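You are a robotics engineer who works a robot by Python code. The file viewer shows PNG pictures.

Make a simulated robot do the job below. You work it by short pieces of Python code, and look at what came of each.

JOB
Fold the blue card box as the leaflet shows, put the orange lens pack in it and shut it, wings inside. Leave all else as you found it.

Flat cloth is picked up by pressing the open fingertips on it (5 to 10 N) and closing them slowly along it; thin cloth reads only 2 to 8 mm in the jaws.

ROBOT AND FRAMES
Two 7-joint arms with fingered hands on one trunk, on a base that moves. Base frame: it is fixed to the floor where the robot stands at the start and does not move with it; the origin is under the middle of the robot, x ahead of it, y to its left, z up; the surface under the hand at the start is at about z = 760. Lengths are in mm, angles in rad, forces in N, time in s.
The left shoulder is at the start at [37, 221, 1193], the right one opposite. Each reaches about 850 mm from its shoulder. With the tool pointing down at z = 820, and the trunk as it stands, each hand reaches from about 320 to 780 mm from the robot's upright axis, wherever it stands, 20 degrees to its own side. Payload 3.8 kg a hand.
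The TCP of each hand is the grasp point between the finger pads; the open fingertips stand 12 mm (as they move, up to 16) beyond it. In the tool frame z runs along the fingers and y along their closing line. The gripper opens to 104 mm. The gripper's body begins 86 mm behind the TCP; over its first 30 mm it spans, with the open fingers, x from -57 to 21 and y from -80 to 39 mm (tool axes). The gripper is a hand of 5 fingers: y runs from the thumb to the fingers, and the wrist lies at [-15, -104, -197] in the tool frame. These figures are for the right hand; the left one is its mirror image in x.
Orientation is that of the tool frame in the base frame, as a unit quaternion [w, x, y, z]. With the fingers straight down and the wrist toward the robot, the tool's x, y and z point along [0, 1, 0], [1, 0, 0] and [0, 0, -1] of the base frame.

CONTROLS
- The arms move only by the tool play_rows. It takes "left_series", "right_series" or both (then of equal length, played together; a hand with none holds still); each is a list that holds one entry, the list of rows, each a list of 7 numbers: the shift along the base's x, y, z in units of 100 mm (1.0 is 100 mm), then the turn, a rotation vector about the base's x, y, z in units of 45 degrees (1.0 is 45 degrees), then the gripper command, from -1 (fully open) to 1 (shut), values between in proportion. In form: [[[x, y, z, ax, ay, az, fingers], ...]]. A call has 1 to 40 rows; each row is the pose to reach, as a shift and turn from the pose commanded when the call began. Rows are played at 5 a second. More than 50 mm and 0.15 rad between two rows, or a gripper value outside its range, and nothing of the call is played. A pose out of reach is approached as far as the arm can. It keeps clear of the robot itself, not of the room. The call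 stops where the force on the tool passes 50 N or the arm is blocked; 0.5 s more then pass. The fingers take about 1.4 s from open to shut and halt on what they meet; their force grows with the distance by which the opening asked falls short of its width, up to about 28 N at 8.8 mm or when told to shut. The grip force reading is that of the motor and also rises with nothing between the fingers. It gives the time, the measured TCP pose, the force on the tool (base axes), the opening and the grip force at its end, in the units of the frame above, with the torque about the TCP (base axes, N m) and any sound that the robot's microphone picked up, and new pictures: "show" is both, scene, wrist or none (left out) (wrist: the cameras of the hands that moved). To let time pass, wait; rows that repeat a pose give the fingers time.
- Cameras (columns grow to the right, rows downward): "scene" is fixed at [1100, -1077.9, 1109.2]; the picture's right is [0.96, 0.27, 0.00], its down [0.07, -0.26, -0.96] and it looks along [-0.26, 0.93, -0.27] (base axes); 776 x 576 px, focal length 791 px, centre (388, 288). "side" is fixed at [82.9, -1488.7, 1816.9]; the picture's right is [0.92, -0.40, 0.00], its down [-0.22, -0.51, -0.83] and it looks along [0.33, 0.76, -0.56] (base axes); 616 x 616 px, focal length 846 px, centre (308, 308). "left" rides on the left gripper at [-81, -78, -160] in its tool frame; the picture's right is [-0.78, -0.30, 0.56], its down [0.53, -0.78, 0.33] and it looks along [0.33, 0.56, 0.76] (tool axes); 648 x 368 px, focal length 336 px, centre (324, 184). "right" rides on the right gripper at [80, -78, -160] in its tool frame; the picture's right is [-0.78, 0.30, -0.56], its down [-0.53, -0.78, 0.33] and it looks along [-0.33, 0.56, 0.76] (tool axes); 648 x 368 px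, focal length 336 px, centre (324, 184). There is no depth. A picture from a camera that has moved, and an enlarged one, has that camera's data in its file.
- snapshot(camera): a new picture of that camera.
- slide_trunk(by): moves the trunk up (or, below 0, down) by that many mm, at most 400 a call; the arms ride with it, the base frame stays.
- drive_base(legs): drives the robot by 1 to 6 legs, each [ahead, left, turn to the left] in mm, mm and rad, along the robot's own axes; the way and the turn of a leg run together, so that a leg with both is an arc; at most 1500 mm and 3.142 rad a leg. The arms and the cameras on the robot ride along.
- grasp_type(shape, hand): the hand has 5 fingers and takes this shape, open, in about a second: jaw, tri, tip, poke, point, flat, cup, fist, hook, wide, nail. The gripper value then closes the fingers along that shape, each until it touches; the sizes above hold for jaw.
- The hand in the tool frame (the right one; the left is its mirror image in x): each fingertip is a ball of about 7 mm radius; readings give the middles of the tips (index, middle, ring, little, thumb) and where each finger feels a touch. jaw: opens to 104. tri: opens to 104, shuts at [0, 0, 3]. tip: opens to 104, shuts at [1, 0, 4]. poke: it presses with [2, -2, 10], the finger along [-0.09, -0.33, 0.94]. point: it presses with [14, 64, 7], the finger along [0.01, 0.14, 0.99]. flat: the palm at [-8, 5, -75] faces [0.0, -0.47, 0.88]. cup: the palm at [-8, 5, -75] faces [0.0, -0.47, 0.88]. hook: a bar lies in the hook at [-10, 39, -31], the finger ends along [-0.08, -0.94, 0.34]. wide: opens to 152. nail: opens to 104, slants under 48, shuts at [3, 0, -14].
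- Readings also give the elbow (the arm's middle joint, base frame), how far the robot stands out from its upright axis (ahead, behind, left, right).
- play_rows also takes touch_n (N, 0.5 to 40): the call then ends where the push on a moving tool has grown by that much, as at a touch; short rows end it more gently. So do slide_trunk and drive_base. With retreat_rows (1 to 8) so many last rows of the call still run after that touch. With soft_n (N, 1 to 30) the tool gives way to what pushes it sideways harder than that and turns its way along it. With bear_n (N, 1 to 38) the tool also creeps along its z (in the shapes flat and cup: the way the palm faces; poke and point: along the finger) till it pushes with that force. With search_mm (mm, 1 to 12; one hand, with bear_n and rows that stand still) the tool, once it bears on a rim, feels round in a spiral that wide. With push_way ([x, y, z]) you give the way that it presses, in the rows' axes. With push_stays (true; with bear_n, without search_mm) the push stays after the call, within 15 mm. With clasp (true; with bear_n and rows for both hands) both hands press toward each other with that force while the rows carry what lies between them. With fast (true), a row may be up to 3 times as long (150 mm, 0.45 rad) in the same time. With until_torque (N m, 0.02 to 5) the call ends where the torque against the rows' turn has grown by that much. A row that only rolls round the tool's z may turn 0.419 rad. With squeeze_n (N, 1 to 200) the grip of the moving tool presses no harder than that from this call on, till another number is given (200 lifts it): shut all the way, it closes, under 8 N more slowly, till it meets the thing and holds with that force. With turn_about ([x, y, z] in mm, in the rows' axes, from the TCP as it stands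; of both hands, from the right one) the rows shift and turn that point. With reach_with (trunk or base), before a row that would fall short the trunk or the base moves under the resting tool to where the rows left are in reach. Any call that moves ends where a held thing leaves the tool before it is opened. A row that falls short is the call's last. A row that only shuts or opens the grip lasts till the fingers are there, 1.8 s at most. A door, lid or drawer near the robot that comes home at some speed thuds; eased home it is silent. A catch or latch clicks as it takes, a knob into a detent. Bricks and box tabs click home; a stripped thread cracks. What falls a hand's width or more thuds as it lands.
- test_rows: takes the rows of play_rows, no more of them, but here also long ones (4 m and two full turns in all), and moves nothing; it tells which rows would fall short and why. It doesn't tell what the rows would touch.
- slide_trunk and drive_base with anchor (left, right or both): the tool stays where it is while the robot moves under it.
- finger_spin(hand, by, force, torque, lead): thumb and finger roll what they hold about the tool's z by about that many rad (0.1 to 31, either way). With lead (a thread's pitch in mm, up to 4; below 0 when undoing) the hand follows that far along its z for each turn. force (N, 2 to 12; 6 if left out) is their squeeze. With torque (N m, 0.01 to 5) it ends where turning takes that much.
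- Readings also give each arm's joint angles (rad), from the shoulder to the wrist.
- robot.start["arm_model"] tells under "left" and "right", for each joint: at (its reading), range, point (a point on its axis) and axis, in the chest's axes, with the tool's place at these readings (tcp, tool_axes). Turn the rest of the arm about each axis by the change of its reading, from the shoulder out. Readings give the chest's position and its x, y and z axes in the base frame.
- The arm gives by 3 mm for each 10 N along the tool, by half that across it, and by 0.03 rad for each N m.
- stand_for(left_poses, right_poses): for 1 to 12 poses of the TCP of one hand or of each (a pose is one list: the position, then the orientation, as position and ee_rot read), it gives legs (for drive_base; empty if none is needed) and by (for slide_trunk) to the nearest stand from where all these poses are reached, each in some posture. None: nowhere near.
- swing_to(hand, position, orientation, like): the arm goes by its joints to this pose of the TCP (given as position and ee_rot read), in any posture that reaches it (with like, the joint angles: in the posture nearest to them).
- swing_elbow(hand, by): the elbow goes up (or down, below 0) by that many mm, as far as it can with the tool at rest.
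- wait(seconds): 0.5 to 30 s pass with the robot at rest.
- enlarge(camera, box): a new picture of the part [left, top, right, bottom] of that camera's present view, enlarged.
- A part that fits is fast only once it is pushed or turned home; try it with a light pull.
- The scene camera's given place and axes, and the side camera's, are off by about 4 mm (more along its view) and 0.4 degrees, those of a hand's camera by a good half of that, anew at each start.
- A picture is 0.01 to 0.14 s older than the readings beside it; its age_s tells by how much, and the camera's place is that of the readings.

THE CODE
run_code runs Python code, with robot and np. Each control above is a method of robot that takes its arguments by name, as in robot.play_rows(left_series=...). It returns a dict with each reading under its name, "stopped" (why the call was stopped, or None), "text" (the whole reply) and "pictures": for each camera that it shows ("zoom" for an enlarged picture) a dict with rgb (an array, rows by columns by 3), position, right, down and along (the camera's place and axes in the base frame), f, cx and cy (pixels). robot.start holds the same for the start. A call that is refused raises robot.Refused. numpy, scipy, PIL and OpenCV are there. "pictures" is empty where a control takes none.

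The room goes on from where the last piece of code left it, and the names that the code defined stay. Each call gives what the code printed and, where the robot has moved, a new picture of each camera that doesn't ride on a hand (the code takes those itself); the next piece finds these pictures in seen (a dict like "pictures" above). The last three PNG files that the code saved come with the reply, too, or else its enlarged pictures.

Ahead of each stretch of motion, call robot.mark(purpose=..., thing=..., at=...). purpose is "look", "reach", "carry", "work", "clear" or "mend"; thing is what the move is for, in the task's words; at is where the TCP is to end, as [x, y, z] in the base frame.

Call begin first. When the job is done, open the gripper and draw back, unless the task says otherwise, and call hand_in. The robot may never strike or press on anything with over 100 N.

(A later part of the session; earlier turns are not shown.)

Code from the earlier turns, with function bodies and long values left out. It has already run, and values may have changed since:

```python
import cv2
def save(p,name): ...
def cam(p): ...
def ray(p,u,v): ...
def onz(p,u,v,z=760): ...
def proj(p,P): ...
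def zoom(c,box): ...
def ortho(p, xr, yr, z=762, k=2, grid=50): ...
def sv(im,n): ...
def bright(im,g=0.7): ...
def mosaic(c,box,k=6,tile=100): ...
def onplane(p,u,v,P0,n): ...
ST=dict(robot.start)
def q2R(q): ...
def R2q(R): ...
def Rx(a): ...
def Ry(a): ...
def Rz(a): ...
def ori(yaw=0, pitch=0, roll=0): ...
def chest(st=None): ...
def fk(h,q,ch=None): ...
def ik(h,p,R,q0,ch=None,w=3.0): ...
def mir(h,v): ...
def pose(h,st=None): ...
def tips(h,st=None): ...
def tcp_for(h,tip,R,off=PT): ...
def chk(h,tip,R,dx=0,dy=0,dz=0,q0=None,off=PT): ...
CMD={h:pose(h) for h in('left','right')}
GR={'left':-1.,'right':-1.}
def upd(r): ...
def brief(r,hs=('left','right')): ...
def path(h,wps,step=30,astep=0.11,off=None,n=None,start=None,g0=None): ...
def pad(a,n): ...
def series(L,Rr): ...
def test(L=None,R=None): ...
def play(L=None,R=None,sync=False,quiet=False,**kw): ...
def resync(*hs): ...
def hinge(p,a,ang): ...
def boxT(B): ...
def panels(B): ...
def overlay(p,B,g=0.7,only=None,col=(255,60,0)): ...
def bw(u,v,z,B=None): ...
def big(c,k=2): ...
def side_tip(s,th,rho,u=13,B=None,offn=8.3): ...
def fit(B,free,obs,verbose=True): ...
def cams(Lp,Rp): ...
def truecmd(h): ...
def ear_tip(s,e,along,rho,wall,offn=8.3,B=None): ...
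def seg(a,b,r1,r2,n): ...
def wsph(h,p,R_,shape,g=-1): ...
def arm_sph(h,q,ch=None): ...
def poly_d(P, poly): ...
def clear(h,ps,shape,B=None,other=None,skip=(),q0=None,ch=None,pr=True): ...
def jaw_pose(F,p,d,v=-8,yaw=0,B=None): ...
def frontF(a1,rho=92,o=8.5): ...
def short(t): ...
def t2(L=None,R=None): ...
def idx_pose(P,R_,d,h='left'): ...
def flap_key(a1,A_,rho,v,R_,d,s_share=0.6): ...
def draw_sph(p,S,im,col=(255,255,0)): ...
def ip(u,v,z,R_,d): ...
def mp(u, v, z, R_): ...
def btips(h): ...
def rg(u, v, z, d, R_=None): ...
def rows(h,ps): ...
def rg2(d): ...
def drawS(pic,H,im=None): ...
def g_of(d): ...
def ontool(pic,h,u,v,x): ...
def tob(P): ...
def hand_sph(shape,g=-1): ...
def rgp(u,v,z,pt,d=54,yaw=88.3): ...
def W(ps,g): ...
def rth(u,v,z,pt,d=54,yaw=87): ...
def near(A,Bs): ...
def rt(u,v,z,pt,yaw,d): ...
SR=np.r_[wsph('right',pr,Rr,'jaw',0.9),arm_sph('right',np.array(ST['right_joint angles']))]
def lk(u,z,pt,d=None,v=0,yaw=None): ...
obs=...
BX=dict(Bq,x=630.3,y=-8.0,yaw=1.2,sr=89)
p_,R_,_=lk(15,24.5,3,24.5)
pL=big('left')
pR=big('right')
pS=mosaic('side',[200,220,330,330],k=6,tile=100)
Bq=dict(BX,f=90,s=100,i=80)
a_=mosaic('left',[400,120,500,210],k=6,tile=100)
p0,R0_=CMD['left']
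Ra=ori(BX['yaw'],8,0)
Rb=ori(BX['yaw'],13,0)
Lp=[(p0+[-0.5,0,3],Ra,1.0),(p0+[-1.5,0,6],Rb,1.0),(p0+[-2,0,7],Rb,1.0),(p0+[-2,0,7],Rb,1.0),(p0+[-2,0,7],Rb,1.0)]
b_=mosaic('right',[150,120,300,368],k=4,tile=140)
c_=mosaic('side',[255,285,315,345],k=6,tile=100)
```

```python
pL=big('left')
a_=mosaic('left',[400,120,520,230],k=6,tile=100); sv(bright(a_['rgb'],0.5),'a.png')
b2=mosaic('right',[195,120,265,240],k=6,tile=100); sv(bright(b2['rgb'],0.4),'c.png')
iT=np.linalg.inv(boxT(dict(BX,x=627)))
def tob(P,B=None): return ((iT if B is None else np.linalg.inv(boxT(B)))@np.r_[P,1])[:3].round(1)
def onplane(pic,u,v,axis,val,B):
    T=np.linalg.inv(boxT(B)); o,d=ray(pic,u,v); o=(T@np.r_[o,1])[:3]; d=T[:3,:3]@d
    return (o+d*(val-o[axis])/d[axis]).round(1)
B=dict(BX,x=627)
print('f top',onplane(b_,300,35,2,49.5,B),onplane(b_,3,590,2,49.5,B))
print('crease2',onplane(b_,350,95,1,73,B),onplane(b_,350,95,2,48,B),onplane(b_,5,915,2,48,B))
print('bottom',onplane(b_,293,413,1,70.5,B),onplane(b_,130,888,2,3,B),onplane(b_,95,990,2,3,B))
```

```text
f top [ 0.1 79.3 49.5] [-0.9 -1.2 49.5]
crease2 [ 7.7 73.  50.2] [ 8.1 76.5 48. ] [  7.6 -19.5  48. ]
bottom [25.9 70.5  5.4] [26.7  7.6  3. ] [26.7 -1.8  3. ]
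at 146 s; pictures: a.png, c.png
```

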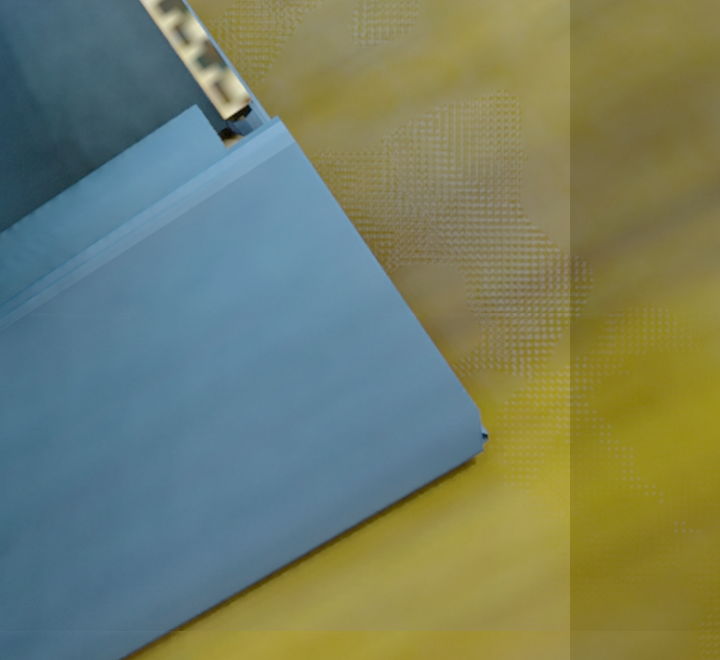

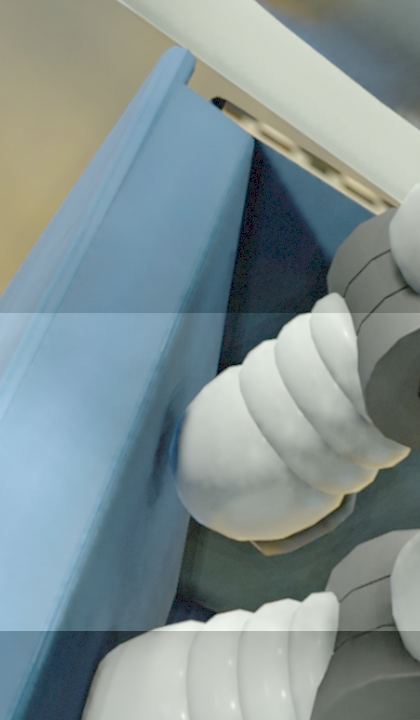

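```python
BX=dict(BX,x=627.0,y=-9.0)
def lt(u,z,pt,g,v=6): return (bw(u,v,z),ori(BX['yaw'],pt,0),g)
print(tob(CMD['left'][0],BX),tob(pose('left')[0],BX))
Lp=[lt(7,24,9,g_of(35)),lt(10,19,4,g_of(41)),lt(11,16,1,g_of(41)),lt(9,16,0,g_of(33)),lt(6,17,-1,g_of(25)),lt(4,18,-2,1.0),lt(3.5,19,-2,1.0),lt(3.5,19,-2,1.0),lt(3.5,19,-2,1.0),lt(3.5,19,-2,1.0)]
pr,Rr=pose('right'); SR=np.r_[wsph('right',pr,Rr,'jaw',0.9),arm_sph('right',np.array(ST['right_joint angles']))]
for p in Lp[:7]:
    S=clear('left',[p],'jaw',dict(BX,f=90),other=SR,skip=('i','s'))[0]; print(near(S,SR))
```

```text
[ 3.9  7.  28.9] [ 2.9  6.8 26.9]
left {'desk': (13, 0), 'b_base': (13, 0), 'b_sl': (20, 0), 'b_el': (8, 0), 'b_er': (17, 0), 'b_f': (1, 0), 'other': (3, 0)} q [0.46, 0.2, -0.87, 1.68, -0.23, -1.27, 0.96] elb [285.8 257.4 929.3]
(3, 31, 57)
left {'desk': (10, 0), 'b_base': (8, 0), 'b_sl': (19, 0), 'b_el': (8, 0), 'b_er': (17, 0), 'b_f': (2, 0), 'other': (-1, 0)} q [0.5, 0.17, -0.84, 1.63, -0.14, -1.3, 0.9] elb [296.  249.6 933.3]
(-1, 31, 58)
left {'desk': (7, 0), 'b_base': (4, 0), 'b_sl': (19, 0), 'b_el': (7, 0), 'b_er': (17, 0), 'b_f': (1, 0), 'other': (-2, 0)} q [0.52, 0.15, -0.83, 1.59, -0.08, -1.33, 0.87] elb [301.8 244.7 935.8]
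(-2, 31, 58)
left {'desk': (7, 0), 'b_base': (3, 0), 'b_sl': (19, 0), 'b_el': (6, 0), 'b_er': (16, 0), 'b_f': (-1, 0), 'other': (0, 0)} q [0.52, 0.15, -0.82, 1.59, -0.07, -1.34, 0.86] elb [302.5 243.8 936.1]
(0, 31, 58)
left {'desk': (7, 0), 'b_base': (4, 0), 'b_sl': (19, 0), 'b_el': (5, 0), 'b_er': (16, 0), 'b_f': (-2, 0), 'other': (4, 0)} q [0.52, 0.15, -0.82, 1.6, -0.06, -1.36, 0.85] elb [302.8 243.2 936.2]
(4, 31, 58)
left {'desk': (8, 0), 'b_base': (5, 0), 'b_sl': (19, 0), 'b_el': (1, 0), 'b_er': (11, 0), 'b_f': (-6, 0), 'other': (6, 0)} q [0.52, 0.14, -0.81, 1.6, -0.04, -1.38, 0.84] elb [303.7 242.2 936.7]
(6, 1, 71)
left {'desk': (9, 0), 'b_base': (6, 0), 'b_sl': (19, 0), 'b_el': (0, 0), 'b_er': (11, 0), 'b_f': (-5, 0), 'other': (6, 0)} q [0.52, 0.14, -0.81, 1.6, -0.04, -1.38, 0.84] elb [303.6 242.4 936.6]
(6, 1, 71)
at 146 s; pictures: none, as the robot has not moved
```

```python
print(truecmd('right'))
p0,R0_=CMD['right']
hov=rgp(70,-30,85,-15,54,88)
Rp=[(p0+[0,2,3],R0_,g_of(30)),(p0+[1,3,8],R0_,g_of(38))]
Rp+=path('right',[(p0+[3,0,50],ori(88,22,0),g_of(46)),hov],start=Rp[-1][:2],g0=Rp[-1][2],step=30)
print(len(Rp))
L0=[(CMD['left'][0],CMD['left'][1],1.0)]*3
LL=L0+Lp
SLs=clear('left',LL,'jaw',None,pr=False)
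clear('right',pad(Rp,len(LL)),'jaw',BX,other=SLs)
t=robot.test_rows(**series(LL,Rp))['text']; print(t[:60])
```

```text
[-2.3  0.6  1.3]
10
right {'desk': (6, 0), 'b_base': (3, 0), 'b_sl': (-3, 0), 'b_i': (25, 0), 'b_b': (25, 0), 'other': (9, 0)} q [1.34, 0.33, -1.36, 0.99, 1.57, -1.26, -0.95] elb [ 438.8 -286.8 1109.4]
every row is in reach
left fingertips at the last pose, as n
at 146 s; pictures: scene, side
```

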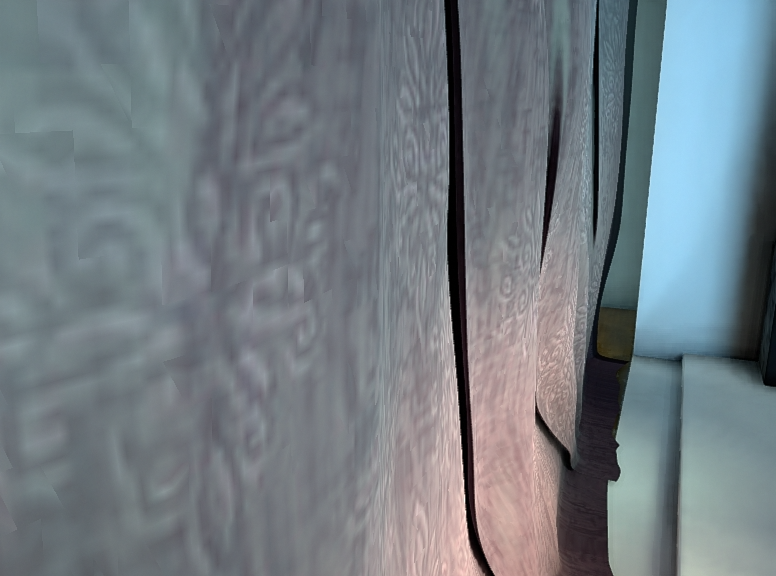

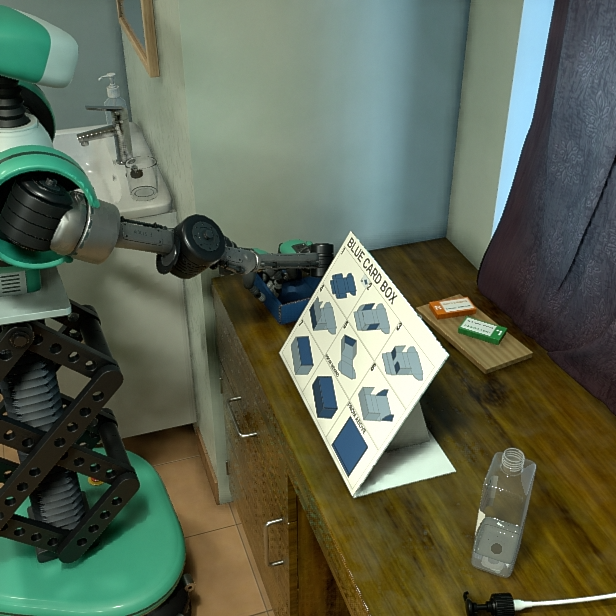

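```python
robot.mark(purpose='work',thing='blue card box (inner wall home, tabs into slots)',at=[float(x) for x in LL[-1][0]])
r=play(L=LL,R=Rp); print(btips('left').round(1))
pR=big('right'); sv(overlay(pR,dict(BX,s=90,i=90),0.5,only=['base','sl','sr','f','slotl','slotr']),'R.png')
c_=mosaic('side',[235,255,315,345],k=6,tile=100); sv(cv2.resize(bright(c_['rgb'],0.55),None,fx=1.5,fy=1.5),'c.png')
```

```text
t 148.9 stopped: None
  left tcp [631.6, -3.5, 780.5] F [0.1, -0.2, 0.6] T [0.02, -0.03, 0.0] w 11.0 gf 27.9 elb [304.9, 245.0, 938.8] idx [644.8  -8.8 777.1] th [625.3  -4.6 780.4]
  right tcp [703.5, -60.4, 855.7] F [-0.6, -0.4, 0.3] T [-0.01, -0.01, -0.01] w 40.5 gf 0.1 elb [442.6, -284.3, 1117.8] idx [698.9 -35.  844.2] th [702.7 -88.7 860.5]
  | left_mean force: [0.27, 0.13, 0.0]
  | left_touch: [[-6.2, 9.3, 3.0], [10.6, 6.6, 3.2], [25.9, 5.2, -1.0], -, [-0.8, -1.2, 0.2]]
  | right_mean force: [-0.18, 0.13, 0.1]
  | left joints allow a turn about the tool's z of: [2.269, -1.047]
  | right joints allow a turn about the tool's z of: [2.793, -0.349]
[[17.8 -0.1 15.1]
 [15.4 18.6 15.3]
 [14.9 31.7 19.3]
 [16.8 47.  30.2]
 [-1.6  4.4 18.4]]
at 149 s; pictures: scene, side, R.png, c.png
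```

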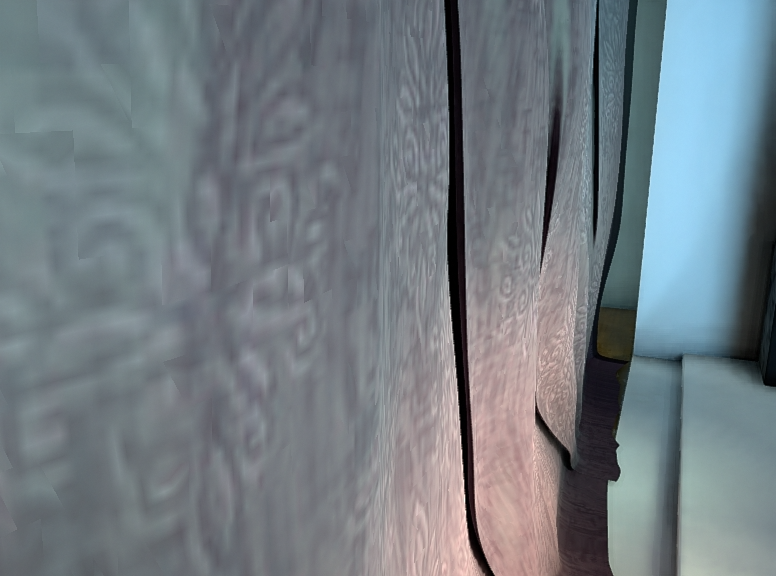

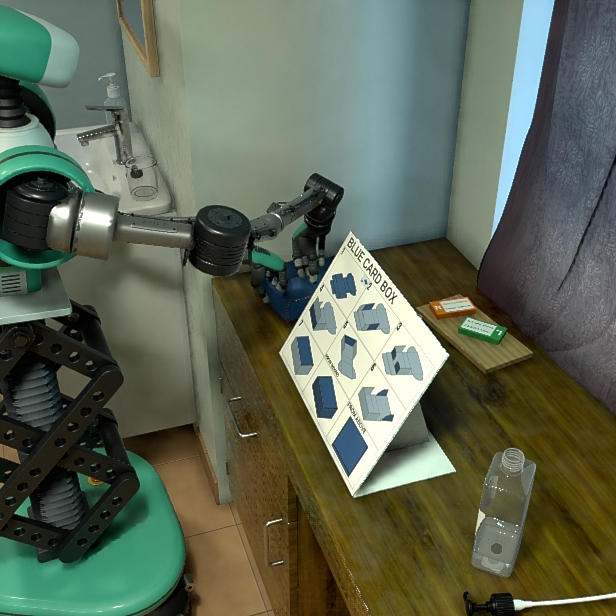

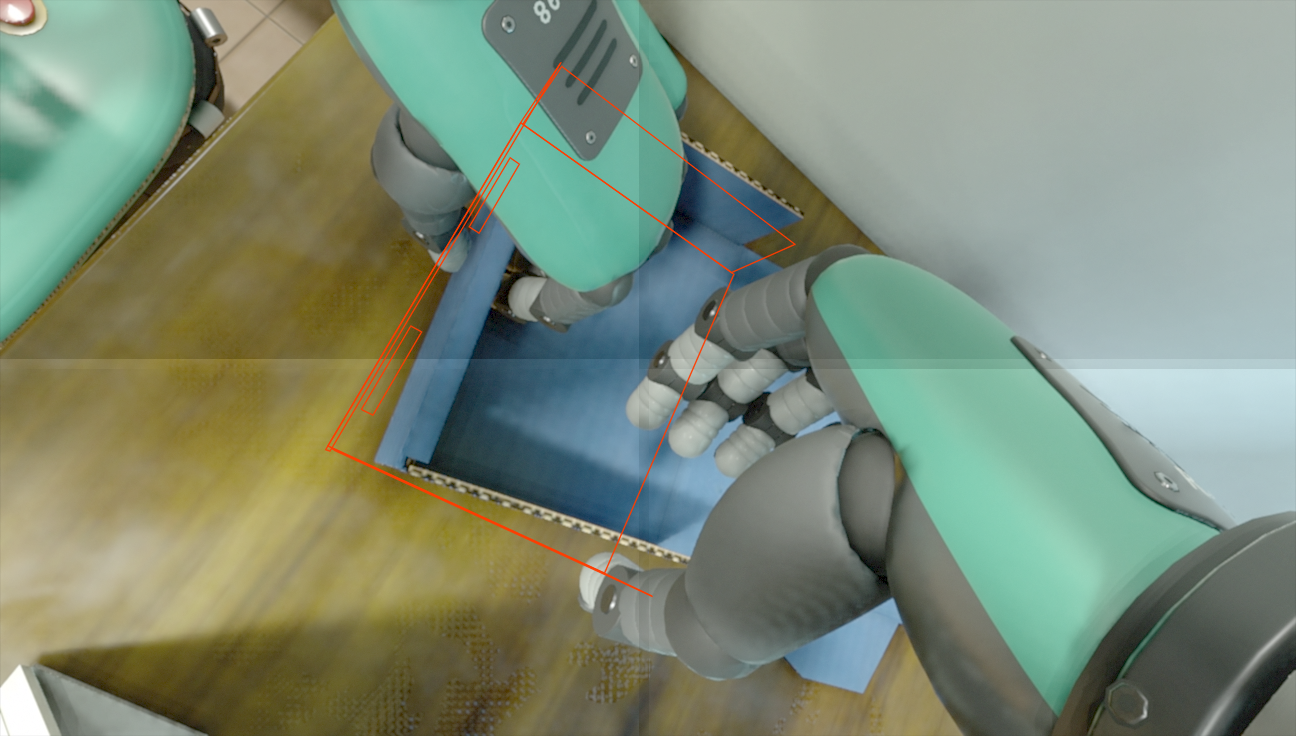

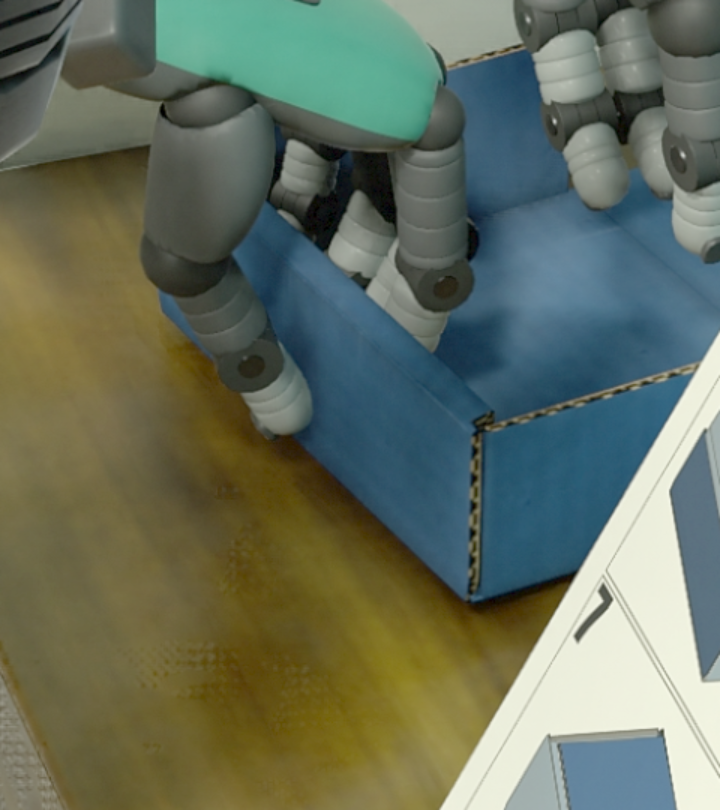

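```python
b_=mosaic('right',[175,110,285,250],k=6,tile=100); sv(bright(b_['rgb'],0.4),'b.png')
pL=big('left'); sv(bright(pL['rgb'],0.6),'L.png')
```

```text
at 149 s; pictures: b.png, L.png
```

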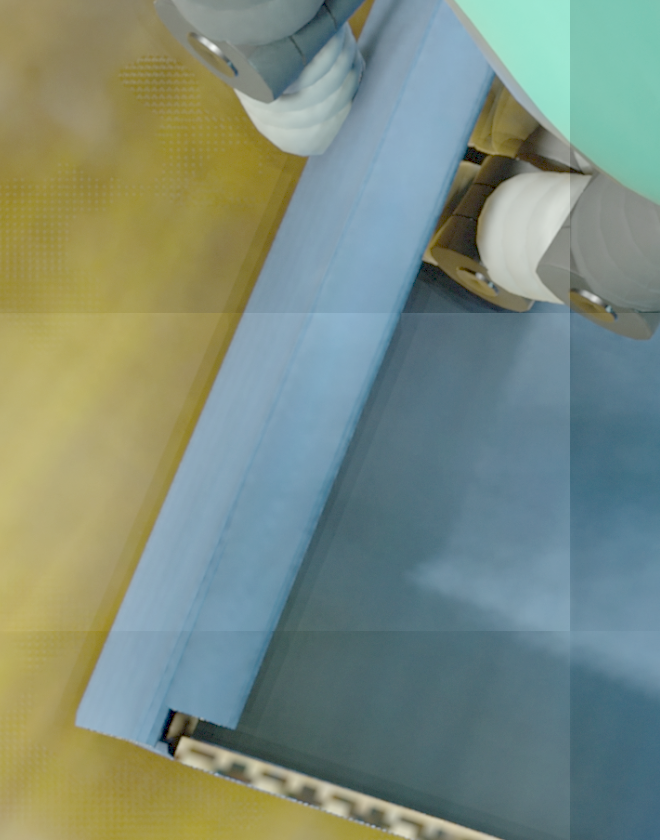

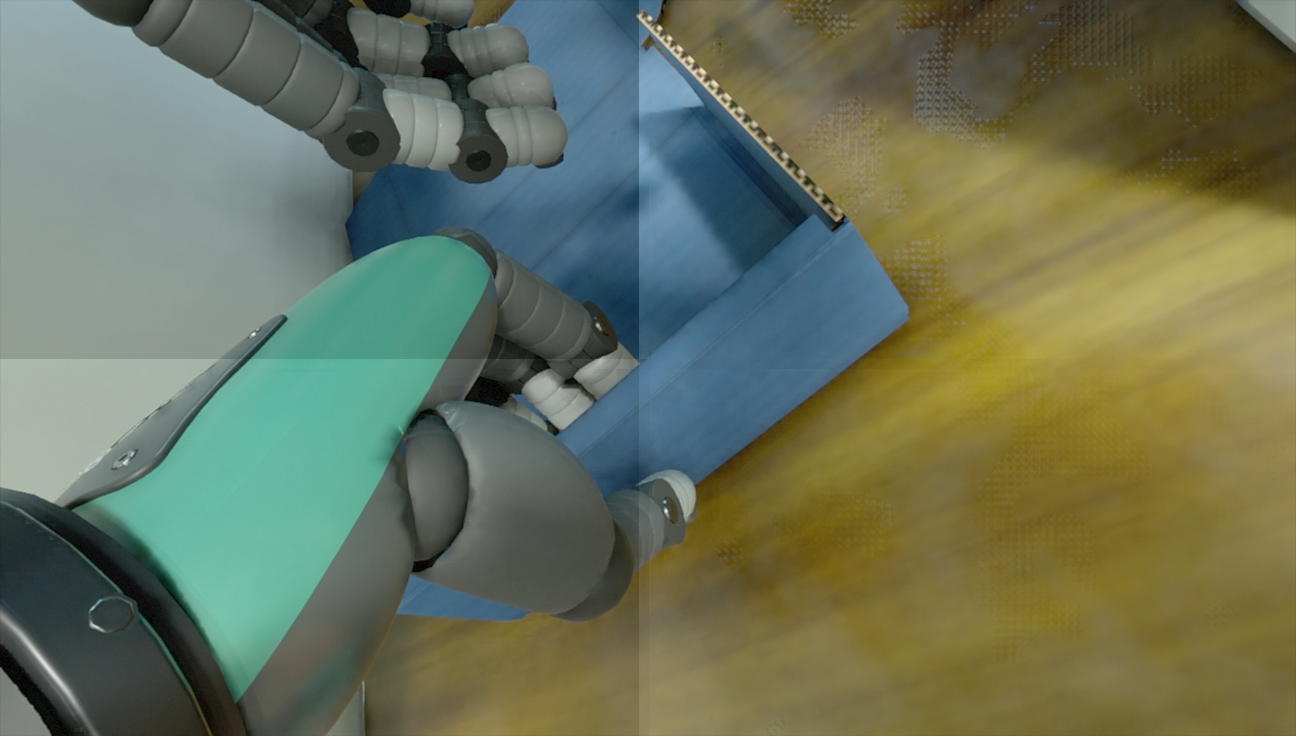

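```python
obs=[(pL,'sr',3,842,220),(pL,'sr',2,643,14),(pL,'f',2,848,225),(pL,'base',3,908,315),(pL,'base',0,525,617),(pR,'sr',3,409,467),(pR,'sl',2,803,215),(pR,'base',1,747,243),(pR,'base',3,377,461),(c_,'base',3,473/1.5,598/1.5),(c_,'sr',3,487/1.5,428/1.5),(b_,'s',2,232,728)]
B2=fit(dict(BX,yaw=7,s=70,i=110,f=91),['x','y','yaw','z','sr','sl','f','s'],obs)
B2['i']=272-B2['f']-B2['s']
sv(overlay(pR,B2,0.5),'R.png'); sv(overlay(pL,B2,0.5),'L.png')
print(panels(B2)['wl'].round(0))
print([tob(p,B2) for p in tips('left')])
```

```text
{'x': 635.9, 'y': -8.3, 'yaw': 8.4, 'z': 764.9, 'sr': 88.5, 'sl': 90.6, 'f': 92.7, 's': 46.5} res [1.2, 3.7, -2.8, 0.7, -1.1, 0.9, -2.1, 1.6, -0.8, 0.3, -4.1, 2.4, 1.3, 0.4, -0.9, 1.1, 0.6, 1.6, 2.7, -2.0, 0.2, 0.3, -0.7, 1.9]
[[797.  88. 765.]
 [798.  96. 765.]
 [804. 105. 765.]
 [816. 119. 765.]
 [835. 133. 765.]
 [877. 140. 765.]
 [897. 103. 765.]]
[array([ 8.7, -1.7, 12.2]), array([ 8.7, 17.1, 12.3]), array([ 9.9, 30.2, 16.4]), array([13.6, 45.1, 27.3]), array([-9.9,  5.3, 15.5])]
at 149 s; pictures: R.png, L.png
```

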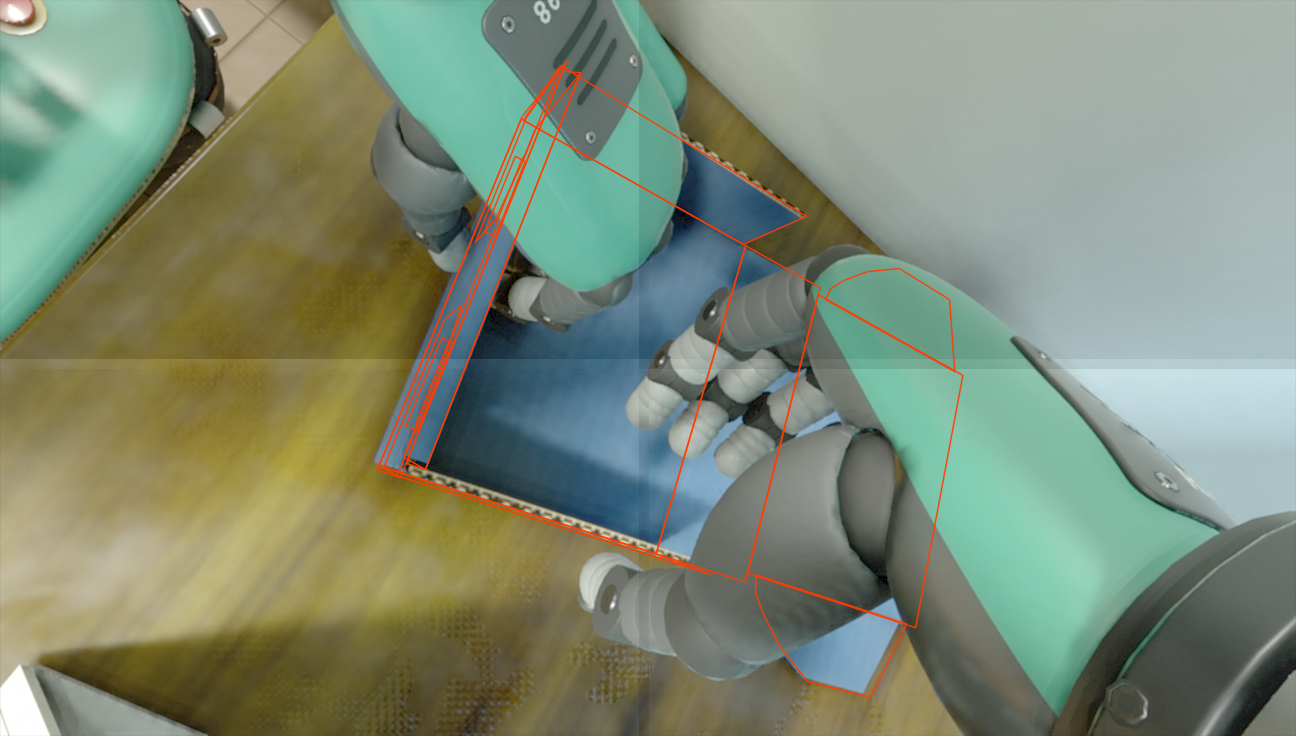

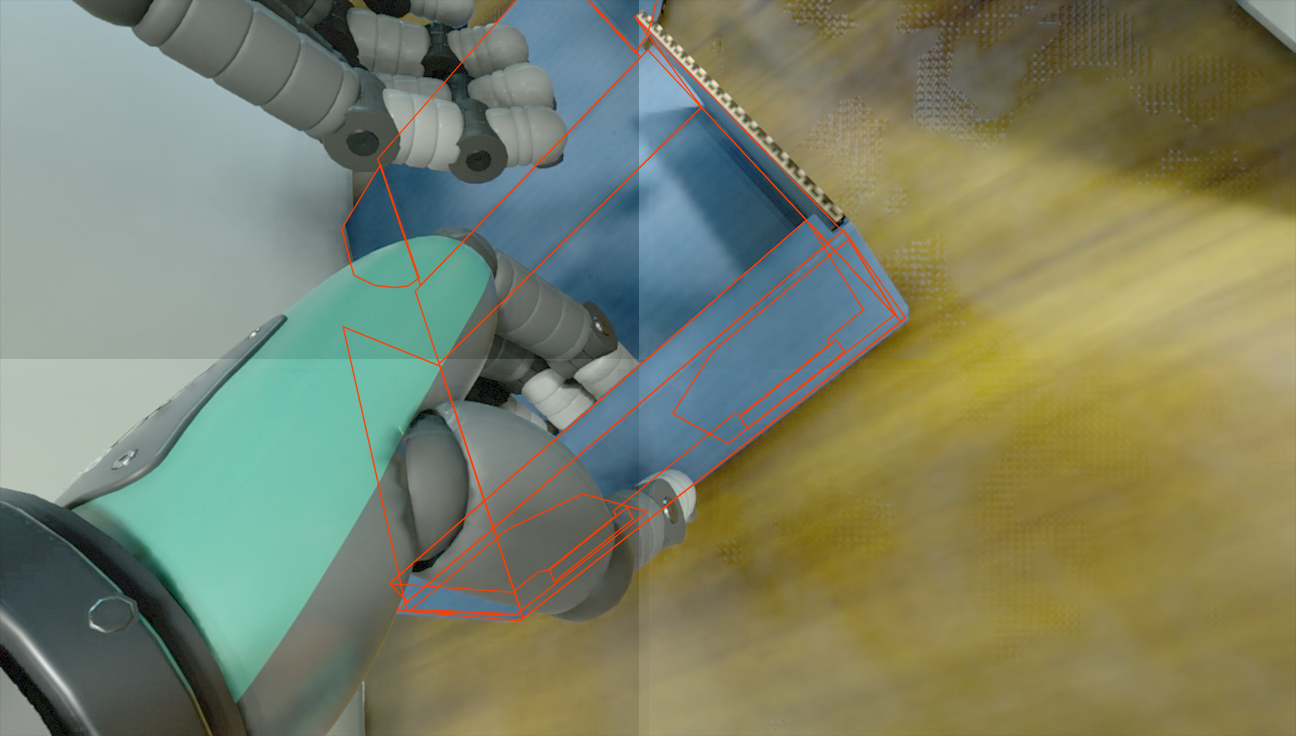

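```python
BX=dict(B2,x=633.0,y=-11,yaw=3.0,z=762.0,s=62,i=118,f=91,sr=89,sl=90)
p0,R0_=CMD['left']
Lp=path('left',[(p0+[0,-1.5,-3],ori(-2,-3,0),1.0),(p0+[0,-3,-8],ori(-4,-6,0),1.0)],n=5)
SLs=clear('left',Lp,'jaw',None)
for v,pt,yaw in [(-58,-8,92),(-58,-14,92),(-62,-12,100),(-62,-12,110),(-60,-18,110),(-60,-5,110)]:
    ps=rgp(6,v,58,pt,54,yaw); print(v,pt,yaw,end=' ')
    S=clear('right',[ps],'jaw',BX,other=SLs[-1])[0]; print('   ',near(S,SLs[-1]))
```

```text
left {'desk': (1, 4)} q [0.56, 0.15, -0.81, 1.55, 0.08, -1.37, 0.75] elb [314.8 243.9 942.2]
-58 -8 92 right {'leaflet': (16, 0), 'b_sr': (14, 0), 'b_er': (4, 0), 'b_f': (2, 0), 'b_s': (-2, 0), 'b_i': (-2, 0), 'other': (6, 0)} q [1.23, 0.59, -1.37, 1.32, 1.67, -1.14, -1.01] elb [ 404.2 -360.8 1090.9]
    (6, 31, 11)
-58 -14 92 right {'leaflet': (34, 0), 'b_sr': (14, 0), 'b_er': (4, 0), 'b_f': (2, 0), 'b_s': (-2, 0), 'b_i': (-2, 0), 'other': (3, 0)} q [1.28, 0.56, -1.43, 1.33, 1.59, -1.18, -0.92] elb [ 413.3 -350.6 1099.6]
    (3, 31, 11)
-62 -12 100 right {'leaflet': (23, 0), 'b_sr': (11, 0), 'b_er': (4, 0), 'b_f': (2, 0), 'b_s': (-2, 0), 'b_i': (-2, 0), 'other': (6, 0)} q [1.27, 0.53, -1.4, 1.26, 1.66, -1.23, -1.12] elb [ 415.1 -345.  1096.6]
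    (6, 31, 11)
-62 -12 110 right {'leaflet': (27, 0), 'b_sr': (11, 0), 'b_er': (4, 0), 'b_f': (2, 0), 'b_s': (-2, 0), 'b_i': (-2, 0), 'other': (0, 0)} q [1.28, 0.47, -1.39, 1.16, 1.69, -1.31, -1.32] elb [ 422.4 -328.9 1096.8]
    (0, 40, 11)
-60 -18 110 right {'b_sr': (12, 0), 'b_er': (4, 0), 'b_f': (2, 0), 'b_s': (-2, 0), 'b_i': (-2, 0), 'other': (-5, 0)} q [1.32, 0.45, -1.45, 1.21, 1.61, -1.31, -1.23] elb [ 427.8 -322.9 1105. ]
    (-5, 40, 11)
-60 -5 110 right {'leaflet': (0, 0), 'b_sr': (12, 0), 'b_er': (4, 0), 'b_f': (2, 0), 'b_s': (-2, 0), 'b_i': (-2, 0), 'other': (3, 0)} q [1.23, 0.48, -1.32, 1.1, 1.77, -1.32, -1.43] elb [ 417.9 -329.7 1086.4]
    (3, 40, 11)
at 149 s; pictures: none, as the robot has not moved
```

```python
Lp=path('left',[(p0+[0,-1.5,-3],ori(-2,-4,0),1.0),(p0+[0,-3,-9],ori(-4,-8,0),1.0)],n=6)
Lp+=[Lp[-1]]
pr,Rr=pose('right'); SR=np.r_[wsph('right',pr,Rr,'jaw',GR['right']),arm_sph('right',np.array(ST['right_joint angles']))]
clear('left',Lp,'jaw',None,other=SR)
robot.mark(purpose='work',thing='blue card box (press tabs into slots)',at=[float(x) for x in Lp[-1][0]])
r=play(L=Lp)
pR=big('right'); sv(overlay(pR,BX,0.5,only=['base','sl','sr','f','slotl','slotr']),'R.png')
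c_=mosaic('side',[235,255,315,345],k=6,tile=100); sv(cv2.resize(bright(c_['rgb'],0.55),None,fx=1.5,fy=1.5),'c.png')
```

```text
left {'desk': (0, 6), 'other': (16, 5)} q [0.58, 0.14, -0.8, 1.53, 0.11, -1.39, 0.73] elb [318.8 240.1 944.4]
  ! left off by [1.5 0.4 2.6]
t 150.6 stopped: None
  left tcp [631.9, -5.5, 774.6] F [0.7, 1.5, 7.6] T [-0.06, -0.18, 0.1] w 10.6 gf 28.2 elb [315.4, 240.1, 945.8] idx [643.1 -10.9 770. ] th [624.7  -6.6 774.6]
  right tcp [703.1, -59.6, 856.6] F [-0.3, -0.1, -0.2] T [-0.01, -0.02, 0.03] w 40.5 gf 0.0 elb [442.6, -284.3, 1117.8] idx [698.5 -34.2 845.1] th [702.3 -87.9 861.4]
  | left_touch: [[-6.2, 9.5, 6.5], [10.0, 5.0, 3.1], [25.7, 1.1, -1.3], -, [-1.4, -3.1, -0.1]]
  | left joints allow a turn about the tool's z of: [1.92, -1.222]
at 151 s; pictures: scene, side, R.png, c.png
```

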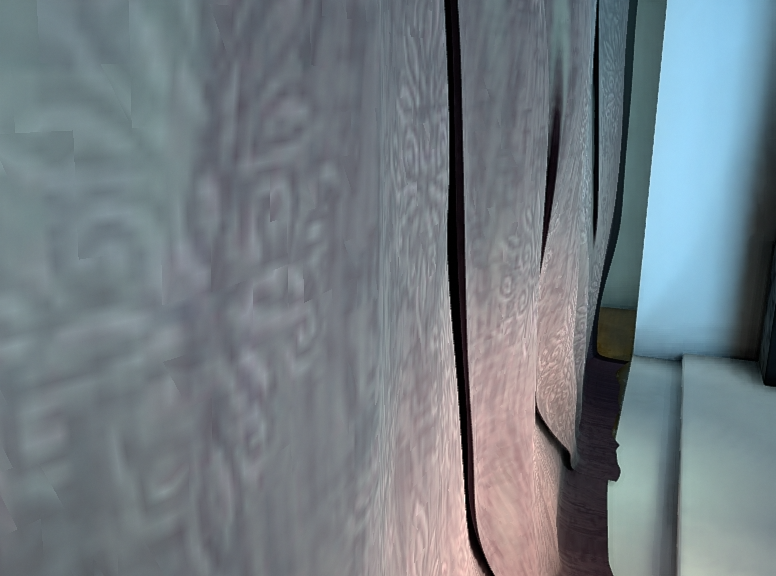

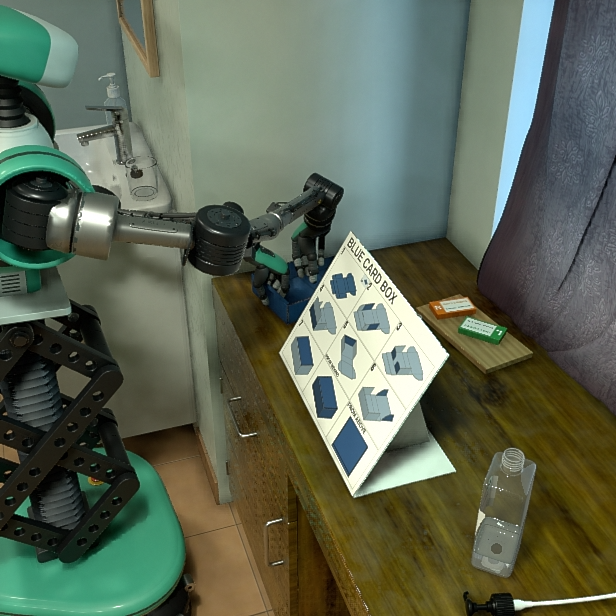

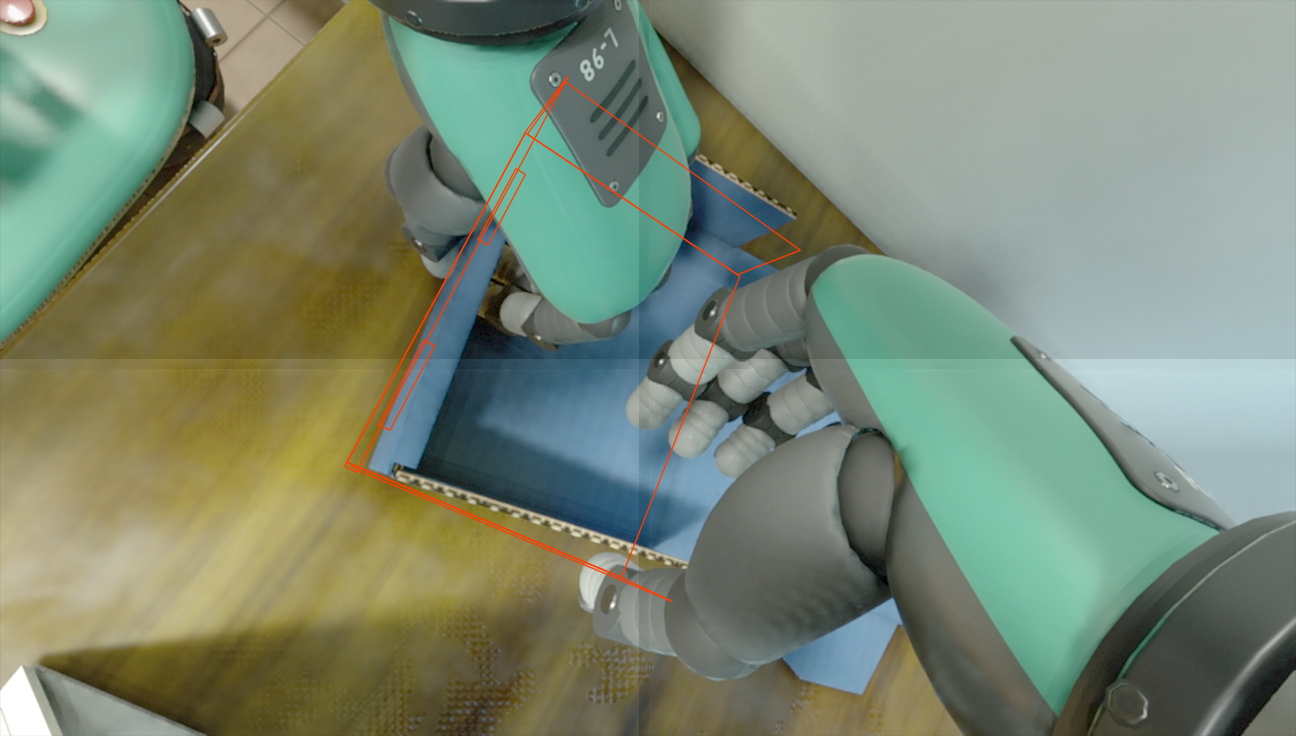

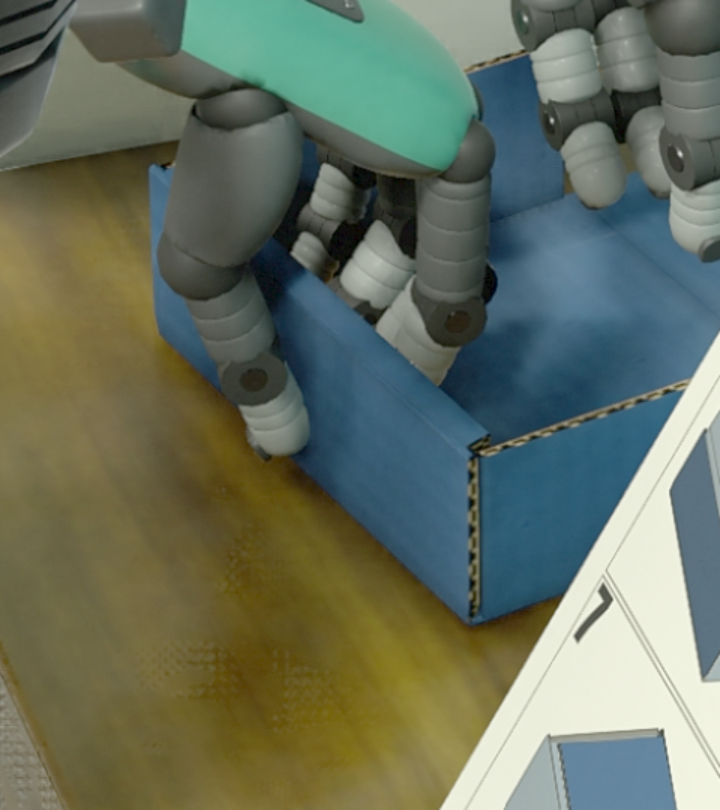

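```python
BX=dict(BX,x=633.0,y=-9,yaw=8.4,s=55,i=125)
p0,R0_=CMD['right']
Rp=path('right',[(p0+[55,5,-10],ori(92,-15,0))],step=22)
pl_,Rl_=pose('left'); SL=np.r_[wsph('left',pl_,Rl_,'jaw',0.9),arm_sph('left',np.array(ST['left_joint angles']))]
clear('right',Rp,'jaw',BX,other=SL); t2(None,Rp)
p,R_,_=Rp[-1]; print(tob(p+R_@[80,-78,-160],BX))
```

```text
right {'other': (31, 0), 'ikerr': (-8, 2)} q [1.43, -0.08, -1.35, 0.2, 1.68, -1.28, -1.42] elb [ 446.  -167.8 1133.8]
right hand would fall short: row 3 (row 3: the arm is stretched; short by 10.0 mm and 0.017 rad; the last pose is in reach with the trunk moved by -150.0 mm; with reach_with the robot looks for a plac
[ 33.2 -90.3 260.3]
at 151 s; pictures: scene, side
```

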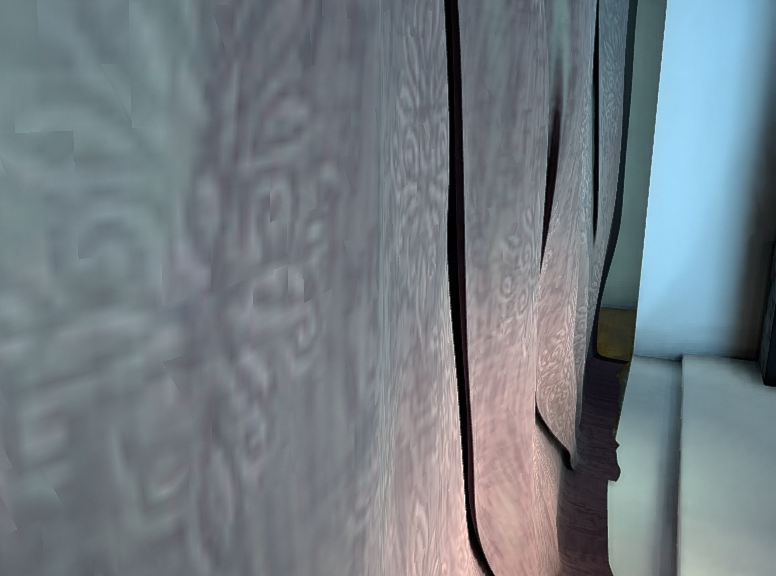

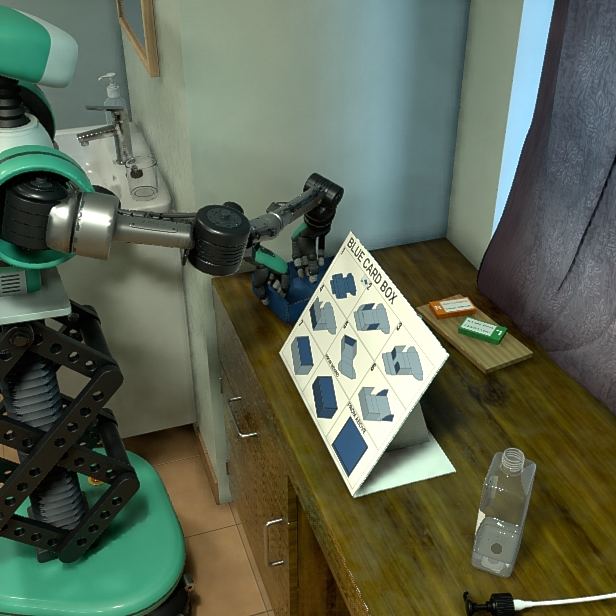

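```python
p0,R0_=CMD['left']; print(p0)
Lp=path('left',[(p0+[0,0,2],ori(-1,1,0),1.0),(p0+[0,0,3.5],ori(2,10,0),1.0)],n=5)
SLs=clear('left',Lp,'jaw',None)
for u,v,pt,yaw in [(6,-58,-12,92),(6,-60,-14,98),(6,-55,-14,98),(6,-55,-14,105),(6,-60,-18,98)]:
    ps=rgp(u,v,58,pt,54,yaw); print(v,pt,yaw,end=' ')
    S=clear('right',[ps],'jaw',BX,other=SLs[-1])[0]; print('   ',near(S,SLs[-1]))
```

```text
[630.4  -5.9 772. ]
left {'desk': (1, 0)} q [0.45, 0.19, -0.9, 1.65, -0.27, -1.24, 1.0] elb [281.  255.3 927.9]
-58 -12 92 right {'leaflet': (26, 0), 'b_sr': (12, 0), 'b_er': (4, 0), 'b_f': (2, 0), 'b_s': (-3, 0), 'b_i': (-3, 0), 'other': (7, 0)} q [1.27, 0.54, -1.4, 1.27, 1.62, -1.17, -0.98] elb [ 410.7 -344.6 1097.3]
    (7, 22, 20)
-60 -14 98 right {'leaflet': (32, 0), 'b_sr': (12, 0), 'b_er': (4, 0), 'b_f': (2, 0), 'b_s': (-3, 0), 'b_i': (-3, 0), 'other': (8, 0)} q [1.29, 0.5, -1.41, 1.22, 1.63, -1.23, -1.08] elb [ 417.  -333.6 1100.1]
    (8, 22, 20)
-55 -14 98 right {'b_sr': (16, 0), 'b_er': (4, 0), 'b_f': (2, 0), 'b_s': (-3, 0), 'b_i': (-3, 0), 'other': (3, 0)} q [1.29, 0.49, -1.42, 1.22, 1.62, -1.22, -1.07] elb [ 418.  -331.1 1099.8]
    (3, 22, 20)
-55 -14 105 right {'b_sr': (17, 0), 'b_er': (4, 0), 'b_f': (2, 0), 'b_s': (-3, 0), 'b_i': (-3, 0), 'other': (1, 0)} q [1.3, 0.46, -1.41, 1.16, 1.65, -1.28, -1.21] elb [ 422.4 -320.6 1099.9]
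    (1, 31, 20)
-60 -18 98 right {'b_sr': (12, 0), 'b_er': (4, 0), 'b_f': (2, 0), 'b_s': (-3, 0), 'b_i': (-3, 0), 'other': (6, 0)} q [1.32, 0.48, -1.45, 1.23, 1.58, -1.25, -1.02] elb [ 421.9 -326.9 1105.5]
    (6, 31, 21)
at 151 s; pictures: none, as the robot has not moved
```

```python
hv=W(rgp(6,-61,72,-14,54,98),GR['right'])
Rp=path('right',[W(rgp(45,-55,82,-14,54,93),GR['right']),hv],n=7)
clear('right',Rp,'jaw',BX,other=SLs)
robot.mark(purpose='reach',thing="blue card box (inner wall's top)",at=[float(x) for x in hv[0]])
r=play(L=Lp,R=Rp); print(btips('right').round(1)[:2])
pL=big('left'); sv(overlay(pL,BX,0.55,only=['base','sr','f','s']),'L.png')
c_=mosaic('side',[235,255,315,345],k=6,tile=100); sv(cv2.resize(bright(c_['rgb'],0.55),None,fx=1.5,fy=1.5),'c.png')
pR=big('right'); sv(overlay(pR,BX,0.55,only=['base','sr','f','s']),'R.png')
```

```text
right {'leaflet': (34, 4), 'b_sr': (21, 6), 'b_er': (18, 6), 'b_f': (15, 6), 'b_s': (11, 6), 'b_i': (11, 6), 'other': (10, 6)} q [1.31, 0.52, -1.4, 1.25, 1.63, -1.25, -1.06] elb [ 417.3 -337.1 1105.1]
t 152.5 stopped: None
  left tcp [631.1, -6.0, 774.1] F [0.4, -2.1, 0.6] T [0.07, 0.04, -0.09] w 10.6 gf 28.6 elb [280.3, 258.2, 923.9] idx [644.7 -10.5 773.2] th [626.  -7. 772.]
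  right tcp [657.9, -91.3, 844.5] F [-0.2, -0.8, 0.1] T [0.01, -0.03, -0.01] w 40.5 gf 0.0 elb [421.6, -336.0, 1103.7] idx [649.  -66.9 833.3] th [ 661.9 -119.4  849. ]
  | left_touch: [[-6.2, 8.9, 2.5], [9.6, 7.6, 2.0], [26.5, 5.3, -1.3], -, [0.3, -1.3, 1.2]]
  | left joints allow a turn about the tool's z of: [2.967, -0.873]
  | right joints allow a turn about the tool's z of: [3.84, -0.873]
[[  7.4 -59.7  71.3]
 [ 23.5 -60.6  71.4]]
at 152 s; pictures: scene, side, L.png, c.png, R.png
```

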